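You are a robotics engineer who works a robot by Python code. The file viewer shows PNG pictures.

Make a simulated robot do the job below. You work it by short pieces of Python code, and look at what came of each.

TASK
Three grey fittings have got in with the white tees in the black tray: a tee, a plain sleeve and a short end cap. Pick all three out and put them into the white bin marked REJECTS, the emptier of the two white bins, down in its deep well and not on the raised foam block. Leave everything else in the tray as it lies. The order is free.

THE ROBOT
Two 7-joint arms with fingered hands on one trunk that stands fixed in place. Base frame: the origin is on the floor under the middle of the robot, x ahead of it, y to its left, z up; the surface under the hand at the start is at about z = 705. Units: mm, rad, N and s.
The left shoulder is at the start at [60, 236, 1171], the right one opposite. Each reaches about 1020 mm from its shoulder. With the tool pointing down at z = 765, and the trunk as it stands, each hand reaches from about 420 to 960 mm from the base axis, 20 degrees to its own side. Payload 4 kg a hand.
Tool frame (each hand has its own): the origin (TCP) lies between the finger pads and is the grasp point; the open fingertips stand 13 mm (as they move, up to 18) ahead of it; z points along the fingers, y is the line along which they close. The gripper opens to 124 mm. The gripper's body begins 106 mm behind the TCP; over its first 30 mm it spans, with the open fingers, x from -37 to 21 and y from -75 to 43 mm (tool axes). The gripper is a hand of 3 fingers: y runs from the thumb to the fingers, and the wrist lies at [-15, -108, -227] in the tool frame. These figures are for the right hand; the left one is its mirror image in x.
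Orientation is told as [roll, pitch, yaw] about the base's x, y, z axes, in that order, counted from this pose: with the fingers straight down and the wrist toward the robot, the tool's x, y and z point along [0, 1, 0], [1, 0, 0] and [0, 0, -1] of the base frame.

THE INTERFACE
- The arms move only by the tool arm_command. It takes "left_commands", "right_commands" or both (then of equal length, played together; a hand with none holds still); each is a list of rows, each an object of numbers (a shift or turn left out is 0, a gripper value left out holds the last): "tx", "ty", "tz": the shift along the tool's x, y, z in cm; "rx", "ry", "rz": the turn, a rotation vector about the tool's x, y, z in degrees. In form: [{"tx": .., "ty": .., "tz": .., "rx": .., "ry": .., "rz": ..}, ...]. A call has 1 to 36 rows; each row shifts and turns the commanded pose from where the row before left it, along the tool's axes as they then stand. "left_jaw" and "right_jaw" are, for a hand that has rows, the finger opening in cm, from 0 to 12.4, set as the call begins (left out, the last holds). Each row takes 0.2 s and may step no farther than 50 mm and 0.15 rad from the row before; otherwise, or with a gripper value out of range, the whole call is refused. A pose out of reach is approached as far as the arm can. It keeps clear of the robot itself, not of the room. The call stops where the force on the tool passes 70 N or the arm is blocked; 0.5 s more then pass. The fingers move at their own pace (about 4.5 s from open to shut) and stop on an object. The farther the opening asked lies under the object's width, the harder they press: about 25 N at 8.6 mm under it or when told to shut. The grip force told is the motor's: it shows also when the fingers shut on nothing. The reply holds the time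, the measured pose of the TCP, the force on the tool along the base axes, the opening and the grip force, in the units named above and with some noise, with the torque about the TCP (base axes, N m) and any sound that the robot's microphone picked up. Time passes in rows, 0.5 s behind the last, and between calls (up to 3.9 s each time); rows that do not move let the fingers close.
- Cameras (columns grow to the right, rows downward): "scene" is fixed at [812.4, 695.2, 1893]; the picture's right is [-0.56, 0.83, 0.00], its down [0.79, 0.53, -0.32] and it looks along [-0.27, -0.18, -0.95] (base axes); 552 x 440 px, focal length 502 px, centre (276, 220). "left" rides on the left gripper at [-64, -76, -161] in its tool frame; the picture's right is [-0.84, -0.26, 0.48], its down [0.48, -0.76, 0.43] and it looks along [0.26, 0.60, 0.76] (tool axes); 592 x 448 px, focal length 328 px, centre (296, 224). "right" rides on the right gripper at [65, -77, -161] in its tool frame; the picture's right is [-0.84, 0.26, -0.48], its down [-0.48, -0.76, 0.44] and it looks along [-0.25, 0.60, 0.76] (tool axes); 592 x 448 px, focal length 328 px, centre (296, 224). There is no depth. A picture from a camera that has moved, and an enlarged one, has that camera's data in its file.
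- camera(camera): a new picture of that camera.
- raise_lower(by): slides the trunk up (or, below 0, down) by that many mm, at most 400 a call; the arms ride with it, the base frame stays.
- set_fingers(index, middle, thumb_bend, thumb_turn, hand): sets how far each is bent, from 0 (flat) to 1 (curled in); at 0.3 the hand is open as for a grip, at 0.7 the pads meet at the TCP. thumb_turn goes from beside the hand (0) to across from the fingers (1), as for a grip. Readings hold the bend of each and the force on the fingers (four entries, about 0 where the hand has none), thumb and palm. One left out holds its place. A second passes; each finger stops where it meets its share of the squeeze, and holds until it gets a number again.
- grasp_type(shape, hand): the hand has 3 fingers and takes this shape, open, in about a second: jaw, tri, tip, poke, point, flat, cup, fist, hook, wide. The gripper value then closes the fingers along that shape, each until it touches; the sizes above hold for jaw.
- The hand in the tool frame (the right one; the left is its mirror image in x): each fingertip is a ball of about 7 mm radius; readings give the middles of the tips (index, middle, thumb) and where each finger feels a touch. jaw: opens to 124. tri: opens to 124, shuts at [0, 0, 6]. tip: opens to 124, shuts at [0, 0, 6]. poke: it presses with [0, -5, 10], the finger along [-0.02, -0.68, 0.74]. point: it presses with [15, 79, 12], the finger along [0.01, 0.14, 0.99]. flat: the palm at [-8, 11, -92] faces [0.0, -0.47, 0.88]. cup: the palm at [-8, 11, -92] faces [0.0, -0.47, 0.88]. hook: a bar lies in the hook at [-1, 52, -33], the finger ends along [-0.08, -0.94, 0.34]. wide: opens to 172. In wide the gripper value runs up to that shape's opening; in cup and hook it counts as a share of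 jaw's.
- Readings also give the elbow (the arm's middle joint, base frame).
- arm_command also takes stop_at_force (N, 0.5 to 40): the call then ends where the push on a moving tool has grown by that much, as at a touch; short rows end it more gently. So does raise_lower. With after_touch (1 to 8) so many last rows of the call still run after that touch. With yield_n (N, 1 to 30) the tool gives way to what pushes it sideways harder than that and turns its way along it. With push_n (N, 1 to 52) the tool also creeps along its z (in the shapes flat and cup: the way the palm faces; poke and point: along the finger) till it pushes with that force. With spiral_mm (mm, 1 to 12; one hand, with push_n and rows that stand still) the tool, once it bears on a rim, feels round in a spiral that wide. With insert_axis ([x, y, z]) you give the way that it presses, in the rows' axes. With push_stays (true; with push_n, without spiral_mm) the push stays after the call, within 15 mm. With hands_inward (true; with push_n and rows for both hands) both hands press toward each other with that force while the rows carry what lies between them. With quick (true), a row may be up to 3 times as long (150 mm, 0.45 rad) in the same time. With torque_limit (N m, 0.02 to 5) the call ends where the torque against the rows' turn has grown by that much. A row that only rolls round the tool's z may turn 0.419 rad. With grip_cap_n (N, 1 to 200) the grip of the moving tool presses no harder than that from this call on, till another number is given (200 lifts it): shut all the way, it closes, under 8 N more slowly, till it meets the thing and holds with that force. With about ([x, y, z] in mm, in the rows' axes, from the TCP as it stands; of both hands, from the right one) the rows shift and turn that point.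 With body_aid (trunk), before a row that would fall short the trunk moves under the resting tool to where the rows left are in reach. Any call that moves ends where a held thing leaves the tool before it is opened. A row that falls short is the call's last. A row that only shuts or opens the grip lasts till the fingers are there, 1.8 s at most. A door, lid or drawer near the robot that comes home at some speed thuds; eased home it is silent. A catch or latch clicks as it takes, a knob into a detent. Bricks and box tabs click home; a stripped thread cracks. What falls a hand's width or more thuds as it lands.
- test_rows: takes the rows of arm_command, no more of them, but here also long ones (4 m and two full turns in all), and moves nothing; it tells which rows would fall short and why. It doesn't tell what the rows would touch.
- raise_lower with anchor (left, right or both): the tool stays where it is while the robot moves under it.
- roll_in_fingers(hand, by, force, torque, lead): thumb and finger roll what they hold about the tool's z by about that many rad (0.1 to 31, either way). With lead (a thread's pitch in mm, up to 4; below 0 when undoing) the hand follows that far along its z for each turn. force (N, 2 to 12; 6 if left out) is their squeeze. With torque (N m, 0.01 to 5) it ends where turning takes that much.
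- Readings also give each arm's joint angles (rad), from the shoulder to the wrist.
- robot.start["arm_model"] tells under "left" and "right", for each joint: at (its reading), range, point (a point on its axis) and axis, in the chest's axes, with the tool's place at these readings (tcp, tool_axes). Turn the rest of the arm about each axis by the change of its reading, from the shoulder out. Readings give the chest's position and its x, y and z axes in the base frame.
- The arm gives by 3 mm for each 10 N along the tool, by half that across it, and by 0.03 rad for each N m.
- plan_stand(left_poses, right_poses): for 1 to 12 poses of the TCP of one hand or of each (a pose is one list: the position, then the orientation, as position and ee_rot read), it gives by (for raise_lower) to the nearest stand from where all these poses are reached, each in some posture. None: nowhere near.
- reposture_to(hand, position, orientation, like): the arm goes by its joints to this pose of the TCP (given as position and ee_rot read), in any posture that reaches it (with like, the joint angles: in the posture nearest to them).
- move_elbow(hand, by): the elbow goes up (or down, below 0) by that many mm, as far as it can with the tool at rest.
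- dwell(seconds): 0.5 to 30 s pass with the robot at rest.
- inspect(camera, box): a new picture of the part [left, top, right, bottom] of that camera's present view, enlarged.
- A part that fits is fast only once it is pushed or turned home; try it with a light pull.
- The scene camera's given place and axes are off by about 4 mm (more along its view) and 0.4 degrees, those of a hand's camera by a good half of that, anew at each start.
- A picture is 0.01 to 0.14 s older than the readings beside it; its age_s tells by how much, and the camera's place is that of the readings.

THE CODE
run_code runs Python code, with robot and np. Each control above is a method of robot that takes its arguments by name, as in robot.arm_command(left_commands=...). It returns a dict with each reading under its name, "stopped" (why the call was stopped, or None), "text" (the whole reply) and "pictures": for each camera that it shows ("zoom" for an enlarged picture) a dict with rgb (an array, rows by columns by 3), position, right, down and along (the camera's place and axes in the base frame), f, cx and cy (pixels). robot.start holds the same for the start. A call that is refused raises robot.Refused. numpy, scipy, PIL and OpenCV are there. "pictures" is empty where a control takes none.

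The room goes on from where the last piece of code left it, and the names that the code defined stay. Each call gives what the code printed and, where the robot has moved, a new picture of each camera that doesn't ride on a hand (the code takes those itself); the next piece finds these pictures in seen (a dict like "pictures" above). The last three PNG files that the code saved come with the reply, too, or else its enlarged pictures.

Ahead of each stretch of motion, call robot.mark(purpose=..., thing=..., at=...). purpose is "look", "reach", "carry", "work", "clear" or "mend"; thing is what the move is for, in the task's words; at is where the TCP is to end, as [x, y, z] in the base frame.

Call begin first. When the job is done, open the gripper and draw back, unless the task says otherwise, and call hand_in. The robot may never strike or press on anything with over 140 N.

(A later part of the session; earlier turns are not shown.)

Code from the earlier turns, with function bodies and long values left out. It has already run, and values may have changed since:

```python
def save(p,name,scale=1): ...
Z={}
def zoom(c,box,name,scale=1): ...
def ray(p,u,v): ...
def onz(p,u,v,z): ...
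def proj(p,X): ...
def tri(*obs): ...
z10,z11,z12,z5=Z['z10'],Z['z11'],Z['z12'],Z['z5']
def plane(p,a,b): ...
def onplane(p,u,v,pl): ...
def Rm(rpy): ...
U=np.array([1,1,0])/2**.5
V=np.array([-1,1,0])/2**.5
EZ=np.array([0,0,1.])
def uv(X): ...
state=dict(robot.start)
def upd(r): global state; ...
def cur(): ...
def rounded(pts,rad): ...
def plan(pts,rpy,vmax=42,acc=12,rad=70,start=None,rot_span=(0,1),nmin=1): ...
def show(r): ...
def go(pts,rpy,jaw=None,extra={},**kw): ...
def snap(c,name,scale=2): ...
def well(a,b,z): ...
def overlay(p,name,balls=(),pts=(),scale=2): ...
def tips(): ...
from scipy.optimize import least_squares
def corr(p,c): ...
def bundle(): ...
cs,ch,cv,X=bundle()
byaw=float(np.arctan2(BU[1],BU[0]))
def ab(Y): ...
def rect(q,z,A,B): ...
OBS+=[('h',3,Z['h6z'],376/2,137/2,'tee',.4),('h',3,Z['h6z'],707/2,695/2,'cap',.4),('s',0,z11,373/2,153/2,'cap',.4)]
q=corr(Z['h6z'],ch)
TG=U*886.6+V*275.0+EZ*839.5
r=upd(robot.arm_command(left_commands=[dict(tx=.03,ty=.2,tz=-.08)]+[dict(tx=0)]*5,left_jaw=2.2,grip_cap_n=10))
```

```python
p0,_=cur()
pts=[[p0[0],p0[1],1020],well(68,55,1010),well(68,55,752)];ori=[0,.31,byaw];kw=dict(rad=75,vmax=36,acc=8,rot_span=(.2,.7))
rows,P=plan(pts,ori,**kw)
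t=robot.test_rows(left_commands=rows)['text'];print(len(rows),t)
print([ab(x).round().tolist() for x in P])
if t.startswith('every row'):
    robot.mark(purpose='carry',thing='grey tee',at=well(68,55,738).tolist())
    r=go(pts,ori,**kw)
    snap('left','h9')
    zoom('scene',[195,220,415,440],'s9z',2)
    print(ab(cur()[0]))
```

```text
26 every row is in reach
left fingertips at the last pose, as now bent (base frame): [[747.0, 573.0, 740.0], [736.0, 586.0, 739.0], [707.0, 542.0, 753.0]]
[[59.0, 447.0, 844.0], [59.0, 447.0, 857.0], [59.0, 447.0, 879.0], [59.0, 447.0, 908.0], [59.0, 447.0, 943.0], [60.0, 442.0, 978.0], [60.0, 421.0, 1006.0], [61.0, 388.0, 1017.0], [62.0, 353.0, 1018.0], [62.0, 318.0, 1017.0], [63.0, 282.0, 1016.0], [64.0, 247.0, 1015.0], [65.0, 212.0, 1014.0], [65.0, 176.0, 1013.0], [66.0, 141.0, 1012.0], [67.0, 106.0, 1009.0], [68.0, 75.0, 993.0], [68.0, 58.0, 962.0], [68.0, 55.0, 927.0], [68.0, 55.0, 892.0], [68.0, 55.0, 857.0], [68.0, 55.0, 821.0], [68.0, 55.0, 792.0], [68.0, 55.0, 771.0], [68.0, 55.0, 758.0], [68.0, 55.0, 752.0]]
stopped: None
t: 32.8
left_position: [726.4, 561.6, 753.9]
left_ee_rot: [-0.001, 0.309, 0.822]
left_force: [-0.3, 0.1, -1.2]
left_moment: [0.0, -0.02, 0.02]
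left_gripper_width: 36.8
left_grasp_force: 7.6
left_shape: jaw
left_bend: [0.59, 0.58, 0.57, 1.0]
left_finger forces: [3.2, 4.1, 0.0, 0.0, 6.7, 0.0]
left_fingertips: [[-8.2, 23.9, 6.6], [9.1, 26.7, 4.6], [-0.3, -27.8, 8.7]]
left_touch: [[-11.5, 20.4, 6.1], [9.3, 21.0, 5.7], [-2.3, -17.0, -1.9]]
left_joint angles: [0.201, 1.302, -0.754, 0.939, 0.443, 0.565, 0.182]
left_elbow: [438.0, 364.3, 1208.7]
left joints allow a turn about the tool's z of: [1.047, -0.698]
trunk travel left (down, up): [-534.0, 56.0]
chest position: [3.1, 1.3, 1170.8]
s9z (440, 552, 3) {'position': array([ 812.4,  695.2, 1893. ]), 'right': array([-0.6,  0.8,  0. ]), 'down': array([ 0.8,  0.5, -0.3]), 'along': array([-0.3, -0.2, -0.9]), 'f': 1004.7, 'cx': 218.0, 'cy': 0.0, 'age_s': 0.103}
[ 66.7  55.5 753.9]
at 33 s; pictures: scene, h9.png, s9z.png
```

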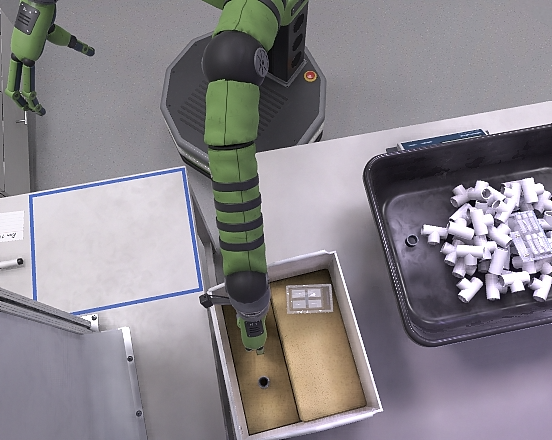

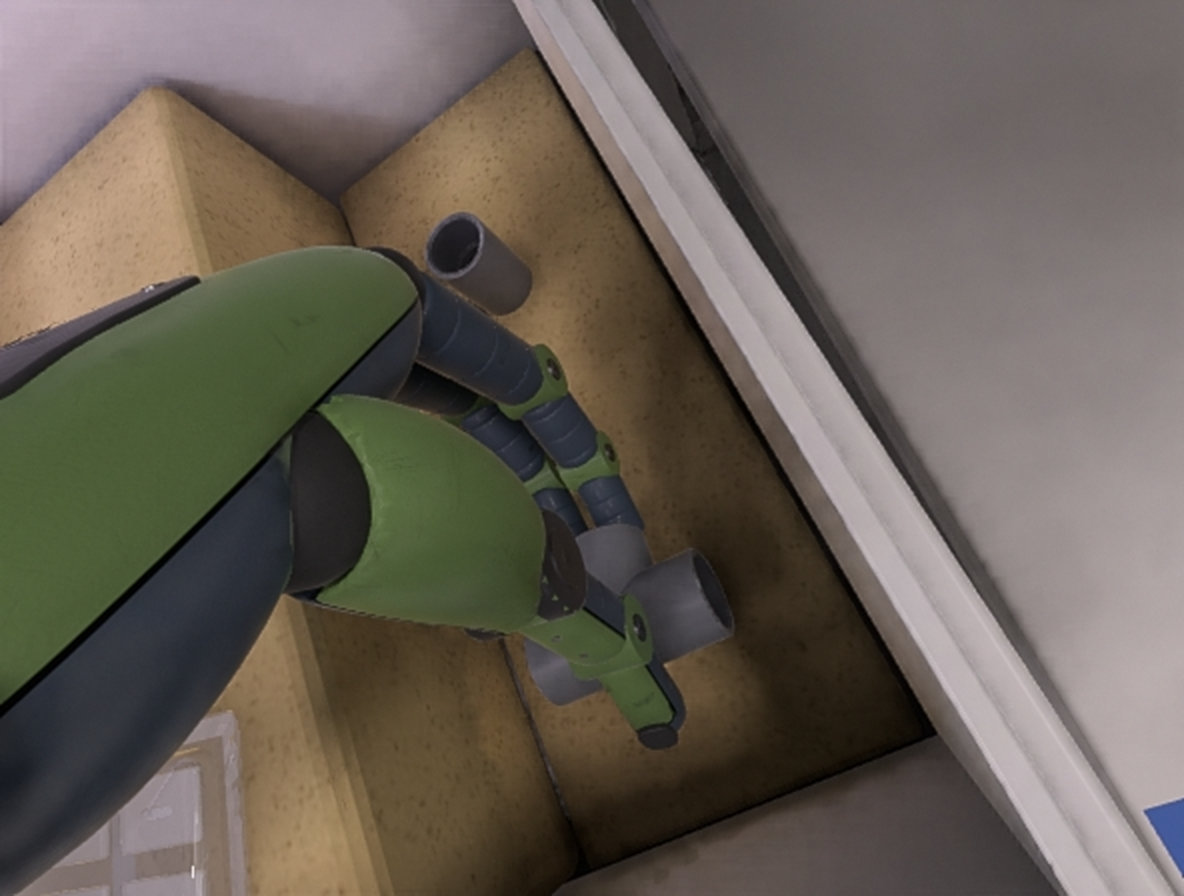

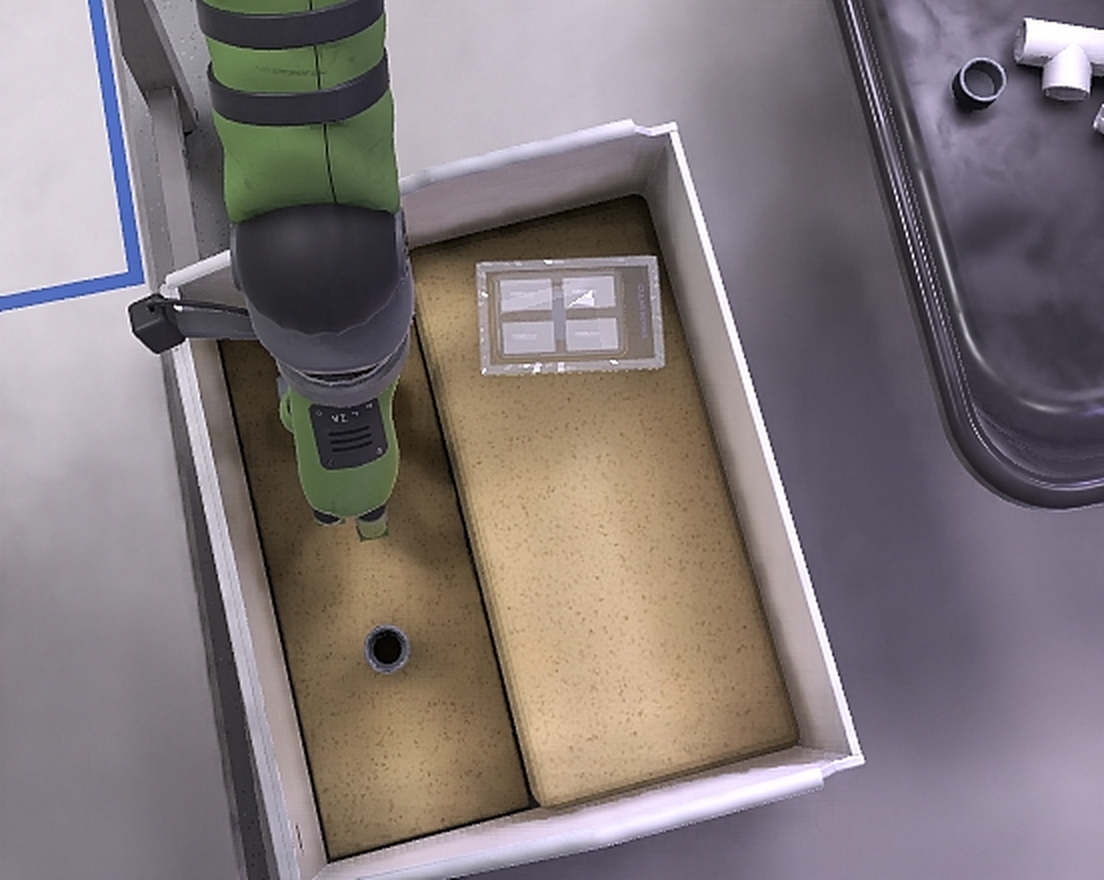

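```python
r=go([well(67,55.5,739.5)],state['left_ee_rot'],vmax=4,acc=6,extra=dict(stop_at_force=2.0))
p0,_=cur()
if p0[2]<745:
    robot.mark(purpose='clear',thing='grey tee',at=p0.tolist())
    r=upd(robot.arm_command(left_commands=[dict(tx=0)]*2,left_jaw=5.2));show(r)
    snap('left','h10')
```

```text
stopped: None
t: 34.0
left_position: [728.1, 563.6, 739.6]
left_ee_rot: [-0.001, 0.309, 0.822]
left_force: [-0.3, -0.2, -0.4]
left_moment: [-0.01, 0.0, 0.02]
left_gripper_width: 36.8
left_grasp_force: 7.2
left_shape: jaw
left_bend: [0.59, 0.58, 0.57, 1.0]
left_finger forces: [3.3, 4.0, 0.1, 0.0, 7.1, 0.1]
left_fingertips: [[-8.2, 23.9, 6.6], [9.1, 26.7, 4.6], [-0.3, -27.8, 8.7]]
left_touch: [[-11.7, 20.0, 5.6], [9.5, 21.3, 5.8], [-2.1, -16.5, -2.1]]
left_joint angles: [0.218, 1.332, -0.752, 0.904, 0.443, 0.564, 0.19]
left_elbow: [435.8, 361.6, 1196.3]
left joints allow a turn about the tool's z of: [1.047, -0.698]
trunk travel left (down, up): [-534.0, 56.0]
chest position: [3.1, 1.3, 1170.8]
stopped: None
t: 35.3
left_position: [728.1, 563.4, 739.3]
left_ee_rot: [-0.001, 0.309, 0.822]
left_force: [-0.3, -0.5, 0.6]
left_mean force: [-0.19, -0.2, 0.11]
left_moment: [0.0, 0.02, -0.03]
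left_gripper_width: 52.3
left_grasp_force: 0.1
left_shape: jaw
left_bend: [0.53, 0.53, 0.53, 1.0]
left_finger forces: [0.0, 0.1, 0.0, 0.0, 0.0, 0.1]
left_fingertips: [[-8.2, 33.4, 5.0], [9.2, 32.8, 4.9], [0.0, -34.6, 7.0]]
left_joint angles: [0.218, 1.333, -0.75, 0.904, 0.445, 0.564, 0.19]
left_elbow: [440.6, 361.6, 1191.9]
left joints allow a turn about the tool's z of: [1.047, -0.698]
trunk travel left (down, up): [-534.0, 56.0]
chest position: [3.1, 1.3, 1170.8]
at 35 s; pictures: scene, h10.png
```

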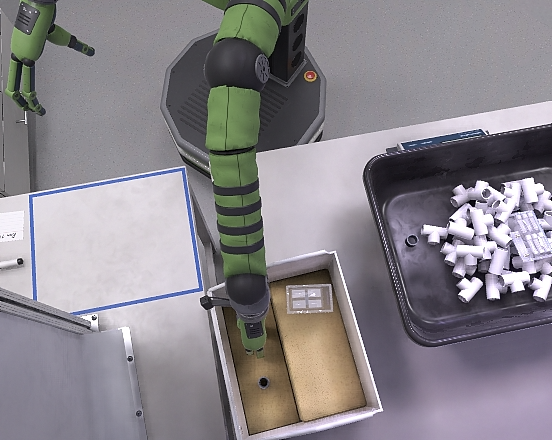

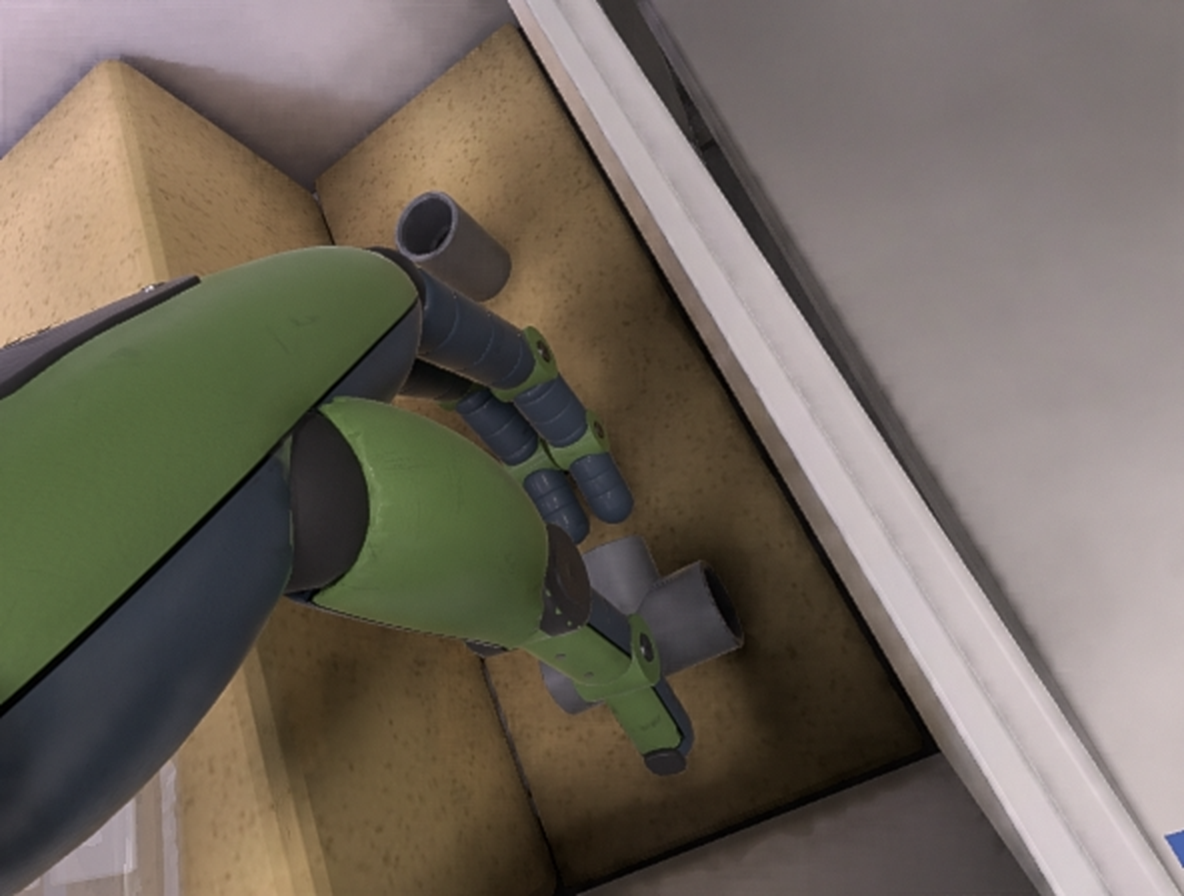

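```python
CG=U*821.2+V*264.5+EZ*838.8
p0,_=cur()
robot.mark(purpose='reach',thing='grey short end cap',at=CG.tolist())
pts=[[p0[0],p0[1],1000],[CG[0],CG[1],1020],[CG[0],CG[1],845]];ori=[0,.035,np.pi/4];kw=dict(rad=70,vmax=40,acc=8,rot_span=(.3,.8))
rows,P=plan(pts,ori,**kw)
t=robot.test_rows(left_commands=rows)['text'];print(len(rows),t)
if t.startswith('every row'):
    r=go(pts,ori,**kw)
    print(uv(cur()[0]),[uv(t) for t in tips()])
    a=zoom('left',[255,230,425,420],'h11z');overlay(corr(a,ch),'h11z',[(t,7) for t in tips()],[U*820.8+V*265+EZ*841+12.5*np.array([np.cos(t),np.sin(t),0]) for t in np.linspace(0,6.28,40)])
    zoom('scene',[385,195,475,280],'s11z',2)
```

```text
24 every row is in reach
left fingertips at the last pose, as now bent (base frame): [[421.0, 785.0, 837.0], [409.0, 797.0, 837.0], [368.0, 743.0, 837.0]]
stopped: None
t: 40.7
left_position: [392.2, 766.7, 840.9]
left_ee_rot: [-0.002, 0.038, 0.789]
left_force: [-1.0, -0.9, 1.0]
left_moment: [0.01, 0.01, 0.0]
left_gripper_width: 53.0
left_grasp_force: 0.0
left_shape: jaw
left_bend: [0.53, 0.53, 0.53, 1.0]
left_finger forces: [0.1, 0.1, 0.1, 0.1, 0.0, 0.1]
left_fingertips: [[-8.2, 33.4, 5.0], [8.3, 33.1, 4.3], [0.0, -34.6, 7.0]]
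left_joint angles: [1.356, 0.611, 0.36, 1.794, 0.67, -0.161, -1.159]
left_elbow: [125.6, 573.5, 1372.6]
left joints allow a turn about the tool's z of: [3.142, -6.109]
trunk travel left (down, up): [-534.0, 56.0]
chest position: [1.7, 1.9, 1172.1]
[819.5 264.8 840.9] [array([852.7, 256.7, 834.7]), array([852.3, 273.2, 835.3]), array([784.6, 264.7, 835.2])]
h11z (448, 592, 3) {'position': array([ 387.9,  670.7, 1005.9]), 'right': array([ 0.4, -0.8, -0.5]), 'down': array([-0.9, -0.2, -0.4]), 'along': array([ 0.2,  0.6, -0.8]), 'f': 774.3, 'cx': 192.3, 'cy': -14.1, 'age_s': 0.085}
s11z (440, 552, 3) {'position': array([ 812.4,  695.2, 1893. ]), 'right': array([-0.6,  0.8,  0. ]), 'down': array([ 0.8,  0.5, -0.3]), 'along': array([-0.3, -0.2, -0.9]), 'f': 2600.3, 'cx': -521.2, 'cy': 129.4, 'age_s': 0.089}
at 41 s; pictures: scene, h11z.png, s11z.png
```

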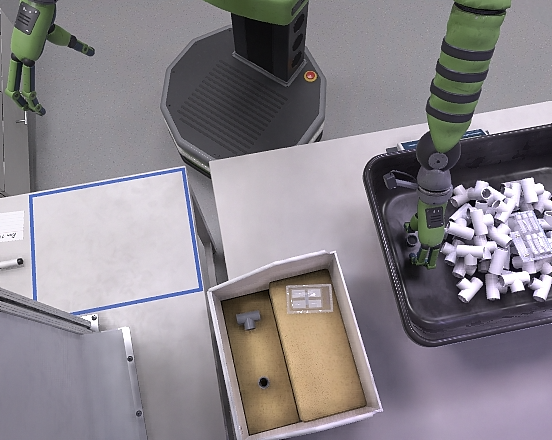

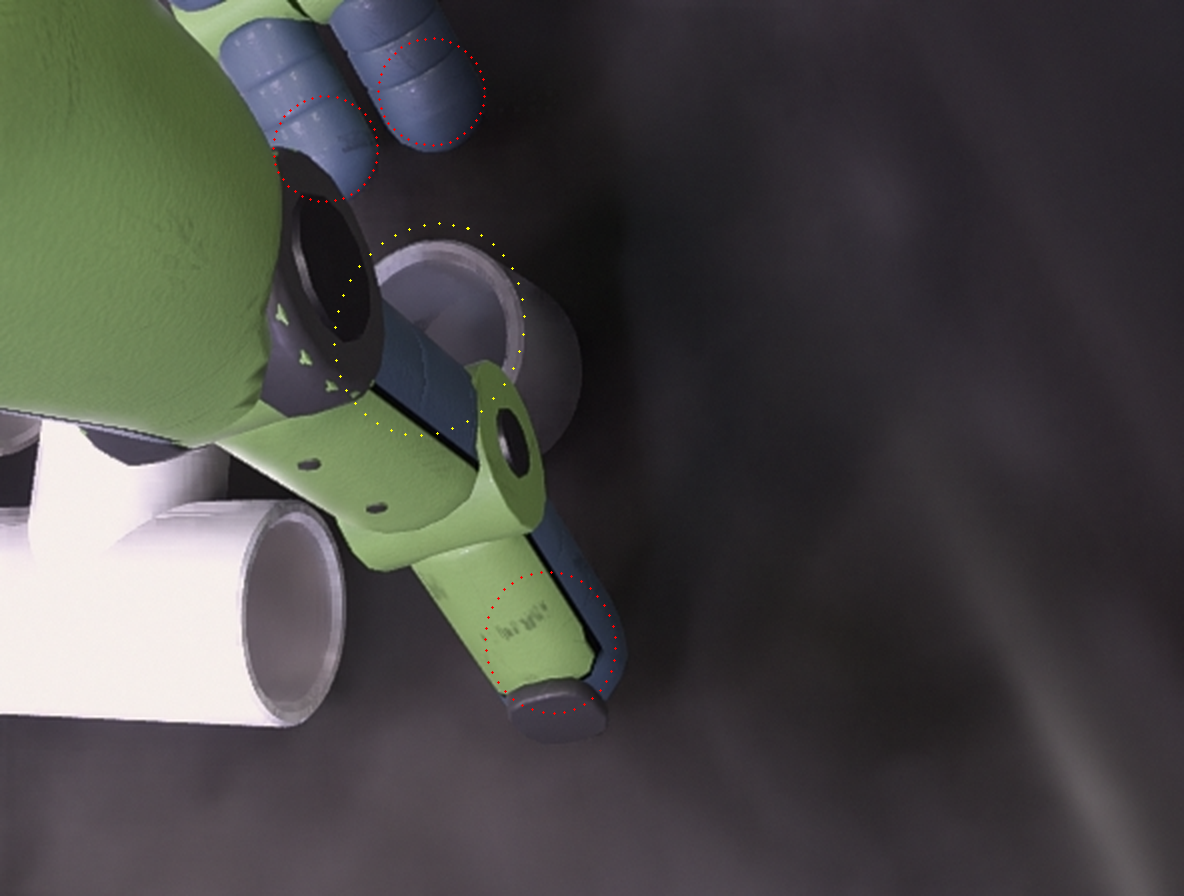

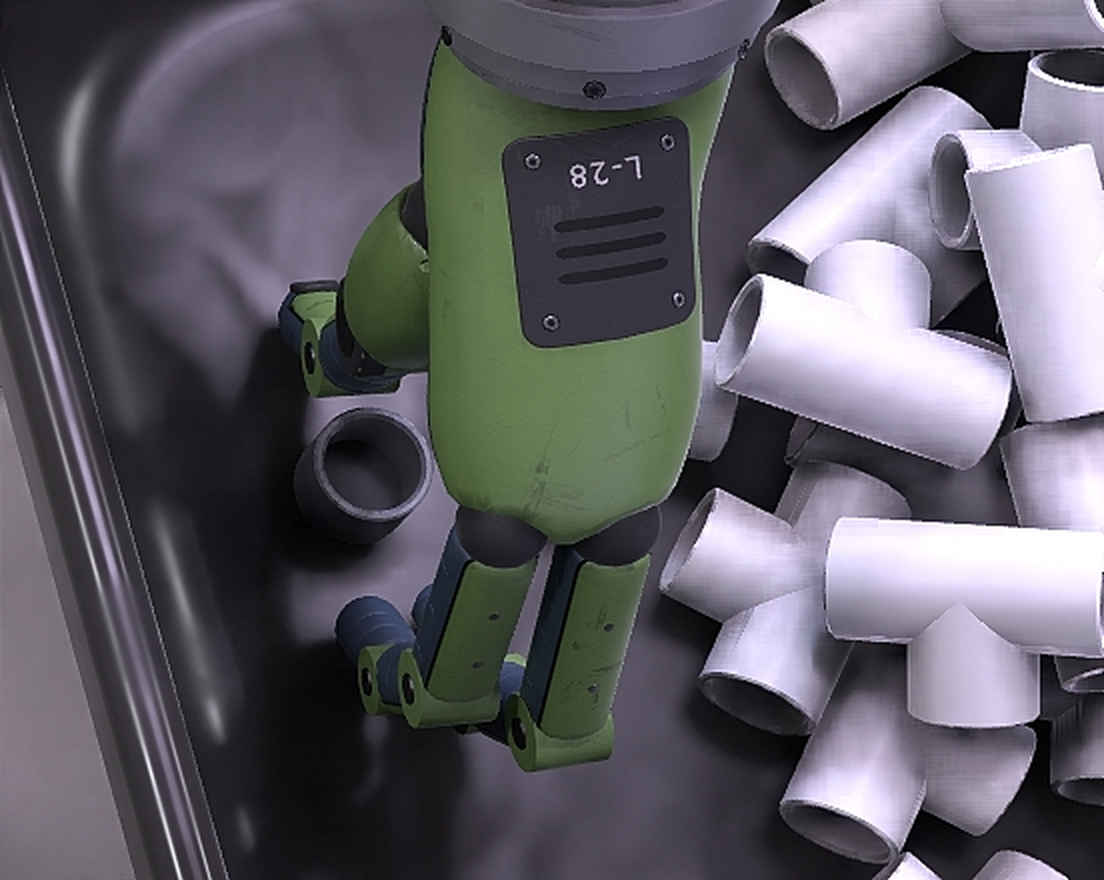

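```python
robot.mark(purpose='reach',thing='grey short end cap',at=[392.2,767.2,838.5])
r=upd(robot.arm_command(left_commands=[dict(tx=.04,ty=.03,tz=.24)]+[dict(tx=0)]*6,left_jaw=1.0,grip_cap_n=10));show(r)
print(uv(cur()[0]),[uv(t) for t in tips()])
a=zoom('left',[255,230,425,420],'h12z',2)
zoom('scene',[385,195,475,280],'s12z',2)
a=zoom('scene',[205,285,315,405],'s12b',2);q=corr(a,cs)
```

```text
stopped: None
t: 42.5
left_position: [393.2, 767.7, 839.3]
left_ee_rot: [-0.002, 0.036, 0.788]
left_force: [0.4, 1.1, 0.9]
left_mean force: [0.05, 0.0, 0.67]
left_moment: [0.0, -0.02, -0.01]
left_gripper_width: 25.3
left_grasp_force: 7.0
left_shape: jaw
left_bend: [0.63, 0.62, 0.62, 1.0]
left_finger forces: [4.5, 3.0, 0.1, 0.0, 6.3, 0.1]
left_fingertips: [[-7.3, 18.2, 5.4], [8.9, 20.5, 5.4], [0.1, -18.6, 8.0]]
left_touch: [[-4.9, 15.1, 4.5], [7.3, 14.0, 4.0], [-1.5, -8.8, -2.2]]
left_joint angles: [1.361, 0.614, 0.365, 1.792, 0.665, -0.162, -1.157]
left_elbow: [128.5, 573.3, 1370.5]
left joints allow a turn about the tool's z of: [3.142, -6.109]
trunk travel left (down, up): [-534.0, 56.0]
chest position: [1.8, 1.8, 1172.1]
[820.9 264.8 839.3] [array([838.9, 257.5, 833.3]), array([841.1, 273.8, 833.1]), array([802. , 264.8, 832. ])]
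h12z (448, 592, 3) {'position': array([ 387.1,  671.6, 1004.7]), 'right': array([ 0.4, -0.8, -0.5]), 'down': array([-0.9, -0.2, -0.4]), 'along': array([ 0.2,  0.6, -0.8]), 'f': 774.3, 'cx': 192.3, 'cy': -14.1, 'age_s': 0.081}
s12z (440, 552, 3) {'position': array([ 812.4,  695.2, 1893. ]), 'right': array([-0.6,  0.8,  0. ]), 'down': array([ 0.8,  0.5, -0.3]), 'along': array([-0.3, -0.2, -0.9]), 'f': 2600.3, 'cx': -521.2, 'cy': 129.4, 'age_s': 0.085}
s12b (440, 552, 3) {'position': array([ 812.4,  695.2, 1893. ]), 'right': array([-0.6,  0.8,  0. ]), 'down': array([ 0.8,  0.5, -0.3]), 'along': array([-0.3, -0.2, -0.9]), 'f': 1841.9, 'cx': 334.7, 'cy': -238.3, 'age_s': 0.085}
at 42 s; pictures: scene, h12z.png, s12z.png, s12b.png
```

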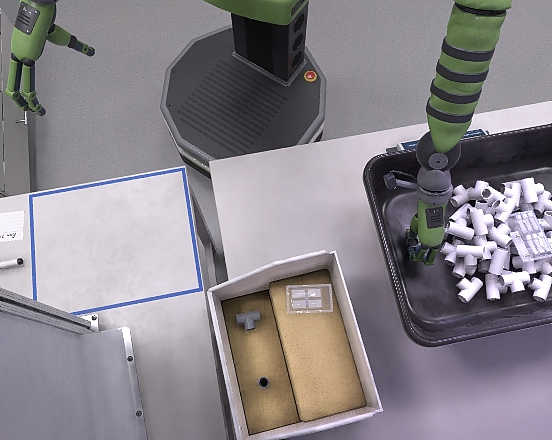

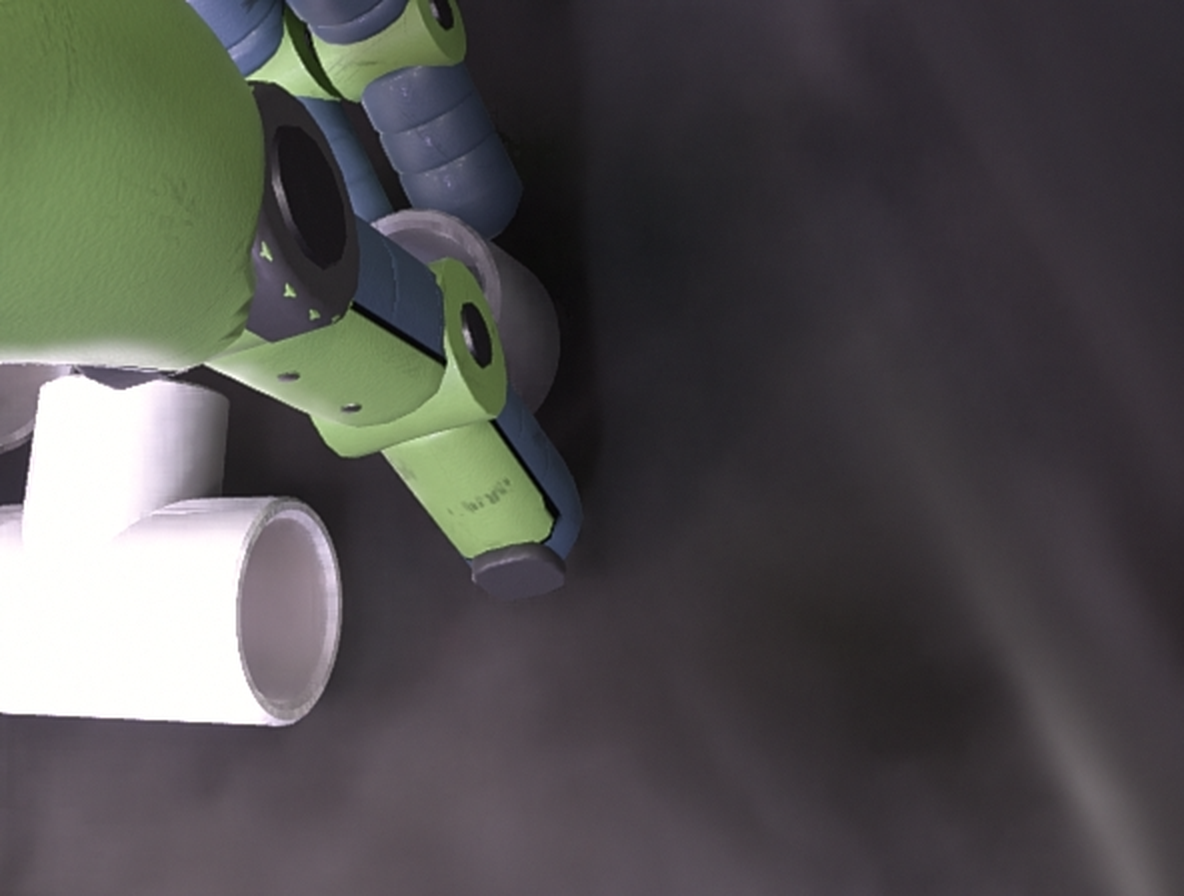

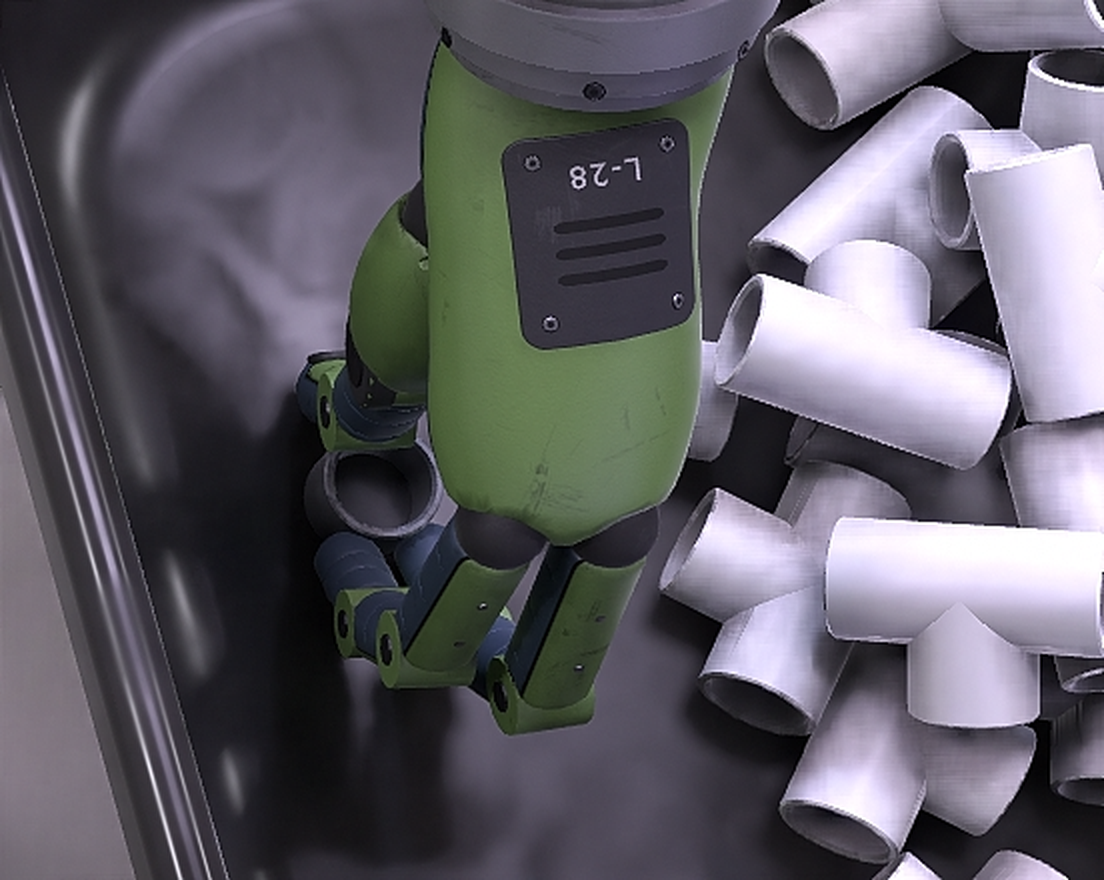

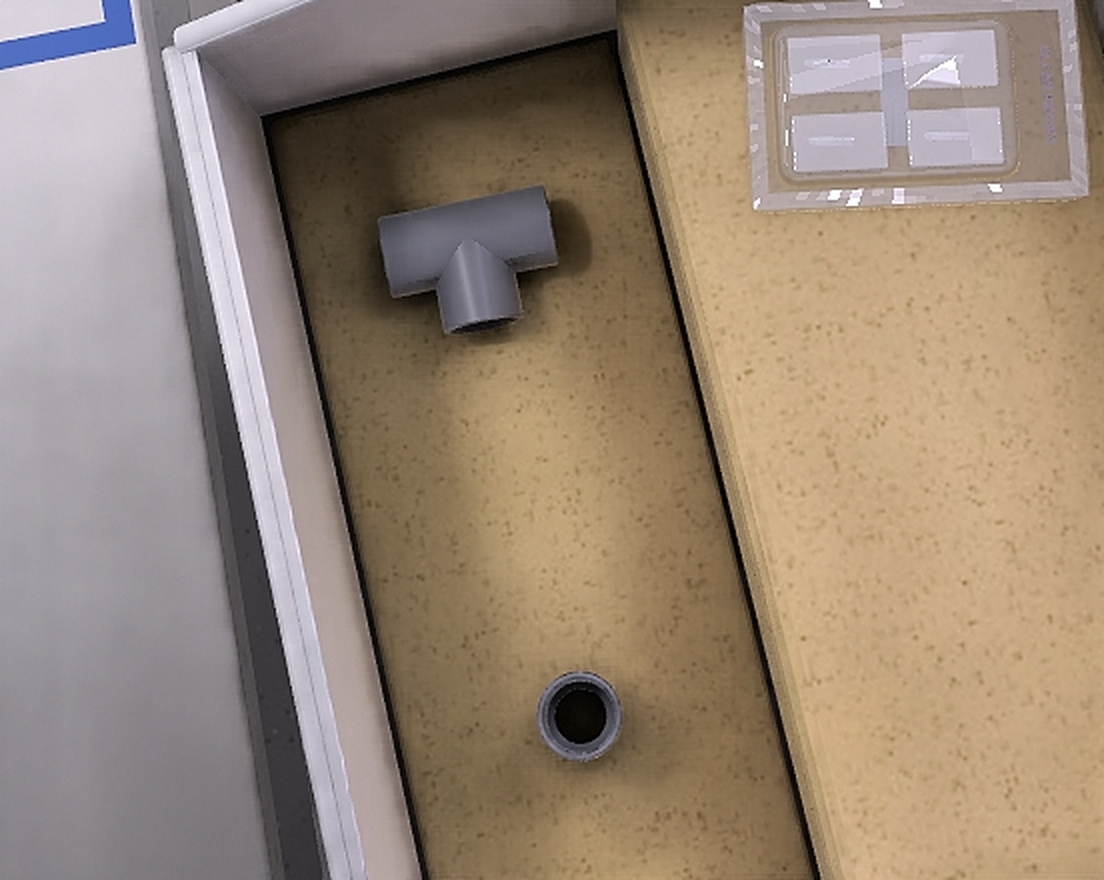

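```python
print('branch end',ab(onz(q,483/2,326/2,727)),'sleeve',ab(onz(q,290,358,750)))
p0,_=cur()
pts=[[p0[0],p0[1],1020],well(127,55,1010),well(127,55,748)];ori=[0,.09,byaw];kw=dict(rad=75,vmax=36,acc=8,rot_span=(.2,.7))
rows,P=plan(pts,ori,**kw)
t=robot.test_rows(left_commands=rows)['text'];print(len(rows),t)
if t.startswith('every row'):
    robot.mark(purpose='carry',thing='grey short end cap',at=well(127,55,735).tolist())
    r=go(pts,ori,**kw)
    snap('left','h13')
    zoom('scene',[195,220,415,440],'s13z',2)
    print(ab(cur()[0]))
```

```text
branch end [ 83.3  53.  727. ] sleeve [203.3  57.1 750. ]
27 every row is in reach
left fingertips at the last pose, as now bent (base frame): [[785.0, 613.0, 743.0], [774.0, 626.0, 742.0], [754.0, 591.0, 743.0]]
stopped: None
t: 48.5
left_position: [766.7, 605.1, 748.3]
left_ee_rot: [-0.004, 0.087, 0.822]
left_force: [0.3, -0.6, 0.1]
left_moment: [-0.01, -0.02, -0.01]
left_gripper_width: 25.3
left_grasp_force: 7.1
left_shape: jaw
left_bend: [0.63, 0.62, 0.62, 1.0]
left_finger forces: [4.1, 2.6, 0.1, 0.1, 5.8, 0.0]
left_fingertips: [[-7.3, 18.2, 5.4], [8.9, 20.5, 5.4], [0.1, -18.6, 8.0]]
left_touch: [[-4.8, 15.6, 4.8], [6.6, 14.9, 4.4], [-0.8, -9.4, -2.7]]
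left_joint angles: [0.187, 1.401, -0.918, 0.864, 0.644, 0.4, 0.124]
left_elbow: [443.2, 347.8, 1175.9]
left joints allow a turn about the tool's z of: [1.047, -0.524]
trunk travel left (down, up): [-534.0, 56.0]
chest position: [3.1, 2.8, 1169.2]
s13z (440, 552, 3) {'position': array([ 812.4,  695.2, 1893. ]), 'right': array([-0.6,  0.8,  0. ]), 'down': array([ 0.8,  0.5, -0.3]), 'along': array([-0.3, -0.2, -0.9]), 'f': 1004.7, 'cx': 218.0, 'cy': 0.0, 'age_s': 0.094}
[126.   55.4 748.3]
at 48 s; pictures: scene, h13.png, s13z.png
```

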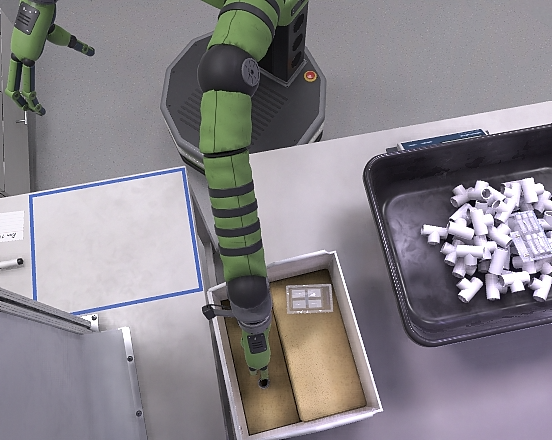

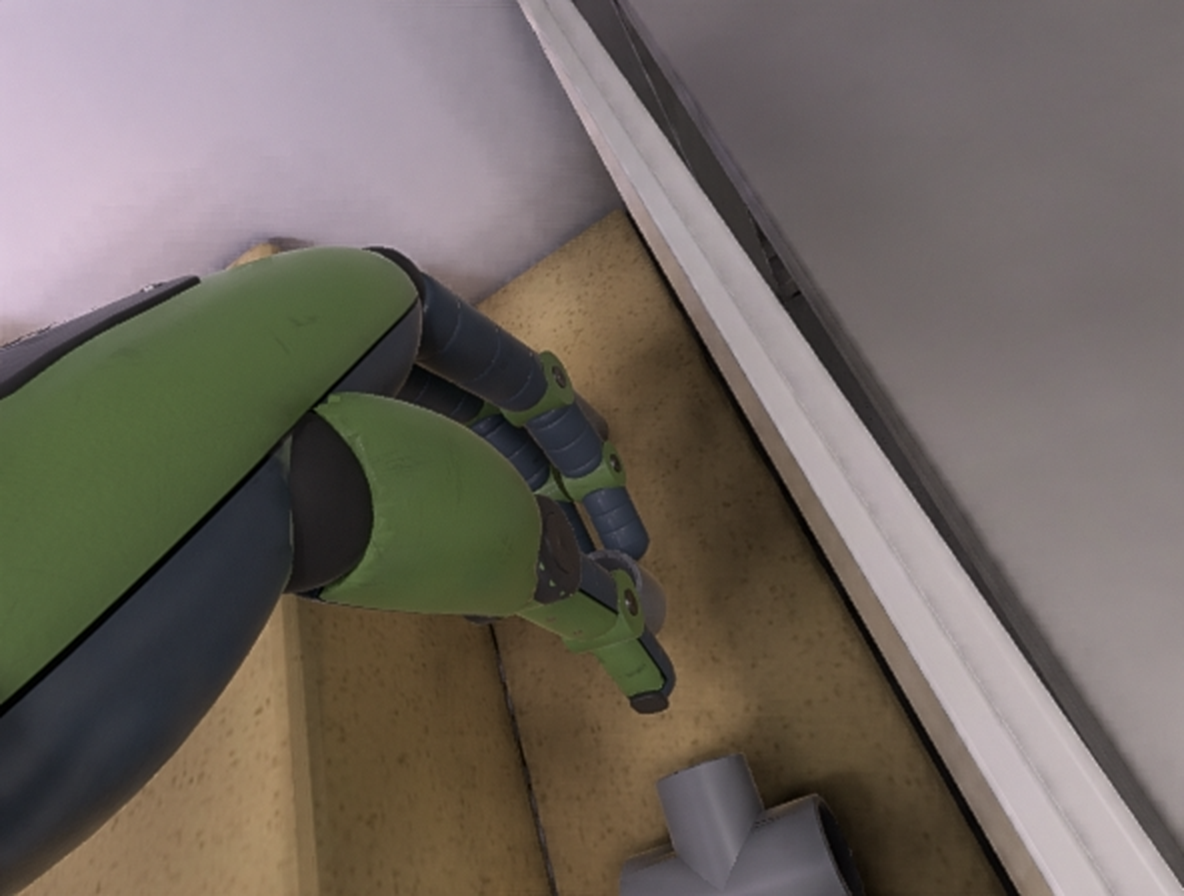

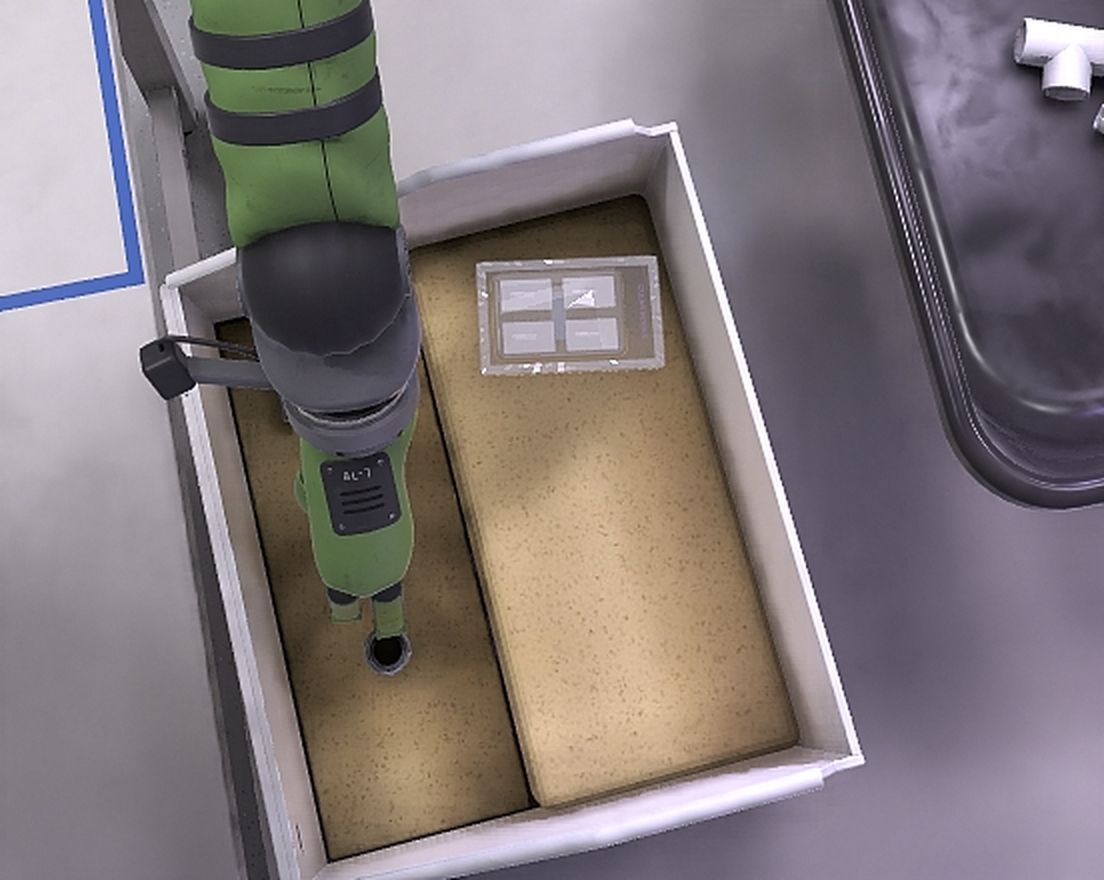

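```python
r=go([well(126,55.4,734)],state['left_ee_rot'],vmax=4,acc=6,extra=dict(stop_at_force=2.0))
p0,_=cur();print(ab(p0))
if p0[2]<740:
    robot.mark(purpose='clear',thing='grey short end cap',at=p0.tolist())
    r=upd(robot.arm_command(left_commands=[dict(tx=0)]*2,left_jaw=3.9));show(r)
    snap('left','h14')
```

```text
stopped: stopped in row 4 (left hand): the force on the tool changed by as much as was asked; the commanded pose now lies on the row's line, as far along as the tool got
t: 50.4
left_position: [765.8, 606.1, 736.2]
left_ee_rot: [-0.004, 0.086, 0.822]
left_force: [-0.8, -1.2, 1.4]
left_moment: [-0.02, -0.03, 0.0]
left_gripper_width: 22.9
left_grasp_force: 8.0
left_shape: jaw
left_bend: [0.63, 0.61, 0.63, 1.0]
left_finger forces: [4.0, 2.9, 0.1, 0.0, 7.4, 0.0]
left_fingertips: [[-7.3, 18.2, 5.4], [8.9, 20.5, 5.4], [0.1, -18.6, 8.0]]
left_touch: [[-4.8, 14.0, 4.6], [5.8, 15.0, 5.2], [-0.8, -8.0, -3.5]]
left_joint angles: [0.202, 1.424, -0.915, 0.843, 0.644, 0.391, 0.131]
left_elbow: [443.7, 350.1, 1163.7]
left joints allow a turn about the tool's z of: [0.873, -0.524]
trunk travel left (down, up): [-533.0, 57.0]
chest position: [3.0, 2.6, 1169.2]
stopped in row 4 (left hand): the force on the tool changed by as much as was asked; the commanded pose now lies on the row's line, as far along as the tool got
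[126.1  56.7 736.2]
stopped: None
t: 52.0
left_position: [765.9, 606.3, 735.7]
left_ee_rot: [-0.004, 0.086, 0.822]
left_force: [0.0, 0.6, 0.2]
left_mean force: [-0.33, -0.12, 0.6]
left_moment: [-0.02, 0.01, -0.03]
left_gripper_width: 39.2
left_grasp_force: 0.2
left_shape: jaw
left_bend: [0.57, 0.57, 0.58, 1.0]
left_finger forces: [0.1, 0.1, 0.0, 0.0, 0.1, 0.0]
left_fingertips: [[-8.1, 26.9, 4.6], [9.1, 26.9, 5.0], [-0.2, -26.7, 8.0]]
left_joint angles: [0.202, 1.426, -0.915, 0.843, 0.644, 0.391, 0.131]
left_elbow: [444.6, 350.1, 1163.1]
left joints allow a turn about the tool's z of: [0.873, -0.524]
trunk travel left (down, up): [-533.0, 57.0]
chest position: [3.1, 2.8, 1169.2]
at 52 s; pictures: scene, h14.png
```

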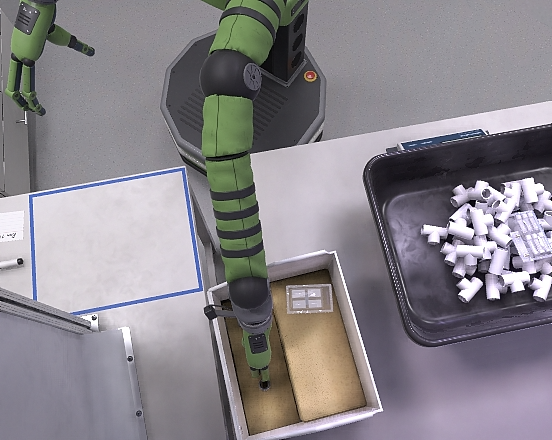

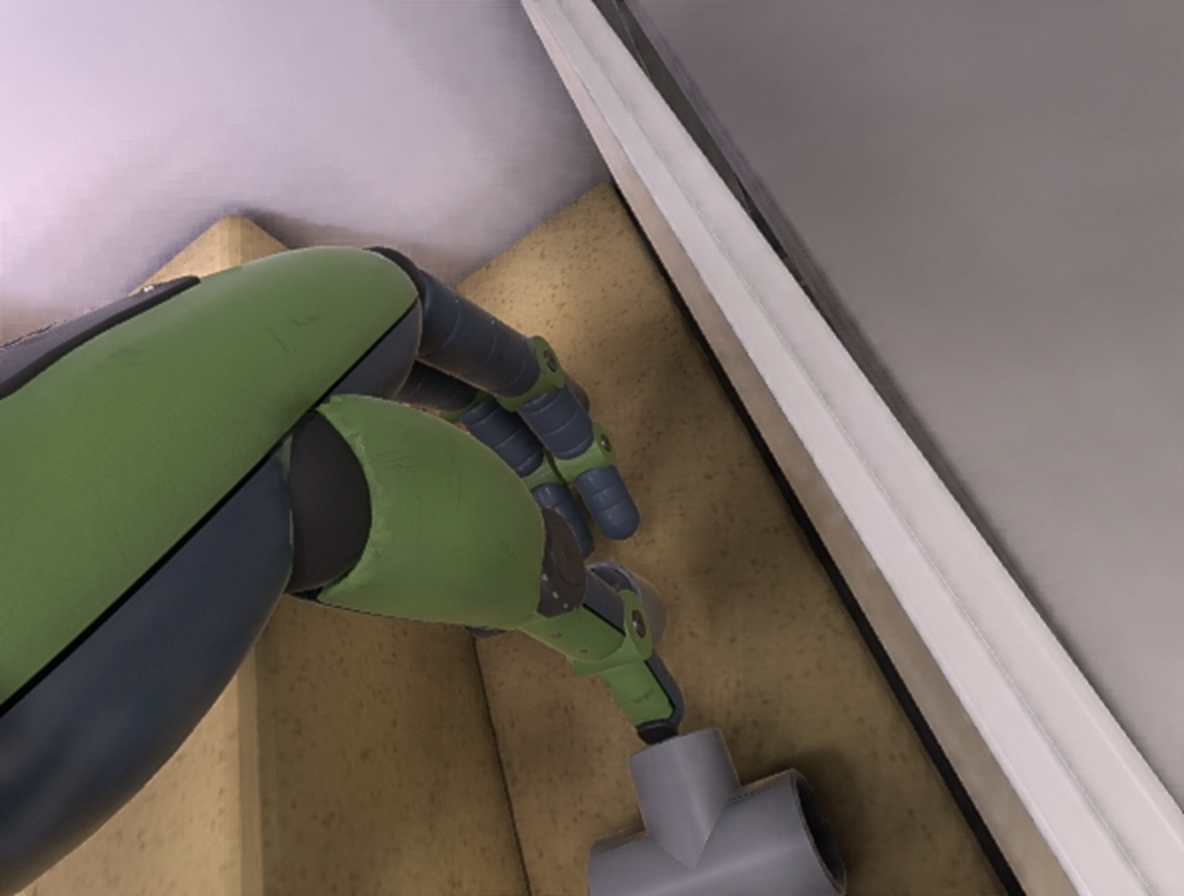

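```python
p0,_=cur();E=well(-40,-80,1000);ori=[0,.05,byaw]
rows,P=plan([[p0[0],p0[1],970],E],ori,rad=80,vmax=38,acc=9)
t=robot.test_rows(left_commands=rows)['text'];print(len(rows),t,E)
k=int(np.argmax(P[:,2]>800))+1
if t.startswith('every row'):
    robot.mark(purpose='clear',thing='white REJECTS bin',at=E.tolist())
    r=upd(robot.arm_command(left_commands=rows[:k]))
    if r['stopped'] is None: r=upd(robot.arm_command(left_commands=rows[k:],left_jaw=10.0))
    show(r)
    p=snap('left','h15')
    c=proj(p,well(150,-8,775));print(c)
    zoom('left',[int(c[0]-70),int(c[1]-75),int(c[0]+70),int(c[1]+75)],'h15z',2)
    zoom('scene',[195,220,415,440],'s15z',2)
```

```text
16 every row is in reach
left fingertips at the last pose, as now bent (base frame): [[781.0, 404.0, 993.0], [768.0, 416.0, 993.0], [738.0, 370.0, 993.0]] [ 753.7  391.3 1000. ]
stopped: None
t: 57.1
left_position: [755.4, 388.5, 999.9]
left_ee_rot: [0.007, 0.051, 0.83]
left_force: [0.1, 0.5, 0.3]
left_moment: [0.0, 0.02, 0.01]
left_gripper_width: 98.8
left_grasp_force: 0.0
left_shape: jaw
left_bend: [0.38, 0.38, 0.37, 0.99]
left_finger forces: [0.0, 0.0, 0.1, 0.1, 0.0, 0.1]
left_fingertips: [[-7.7, 56.4, 5.0], [8.8, 56.7, 4.6], [-0.4, -57.9, 3.7]]
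left_joint angles: [-0.499, 1.005, -1.061, 1.449, 0.202, 0.473, 0.586]
left_elbow: [378.6, 175.3, 1400.5]
left joints allow a turn about the tool's z of: [2.443, 0.0]
trunk travel left (down, up): [-533.0, 57.0]
chest position: [2.6, 0.1, 1169.2]
[293.7 237.6]
h15z (448, 592, 3) {'position': array([ 759.1,  295.9, 1165.4]), 'right': array([ 0.4, -0.8, -0.5]), 'down': array([-0.9, -0.2, -0.4]), 'along': array([ 0.2,  0.6, -0.8]), 'f': 980.7, 'cx': 305.0, 'cy': 185.2, 'age_s': 0.104}
s15z (440, 552, 3) {'position': array([ 812.4,  695.2, 1893. ]), 'right': array([-0.6,  0.8,  0. ]), 'down': array([ 0.8,  0.5, -0.3]), 'along': array([-0.3, -0.2, -0.9]), 'f': 1004.7, 'cx': 218.0, 'cy': 0.0, 'age_s': 0.075}
at 57 s; pictures: scene, h15.png, h15z.png, s15z.png
```

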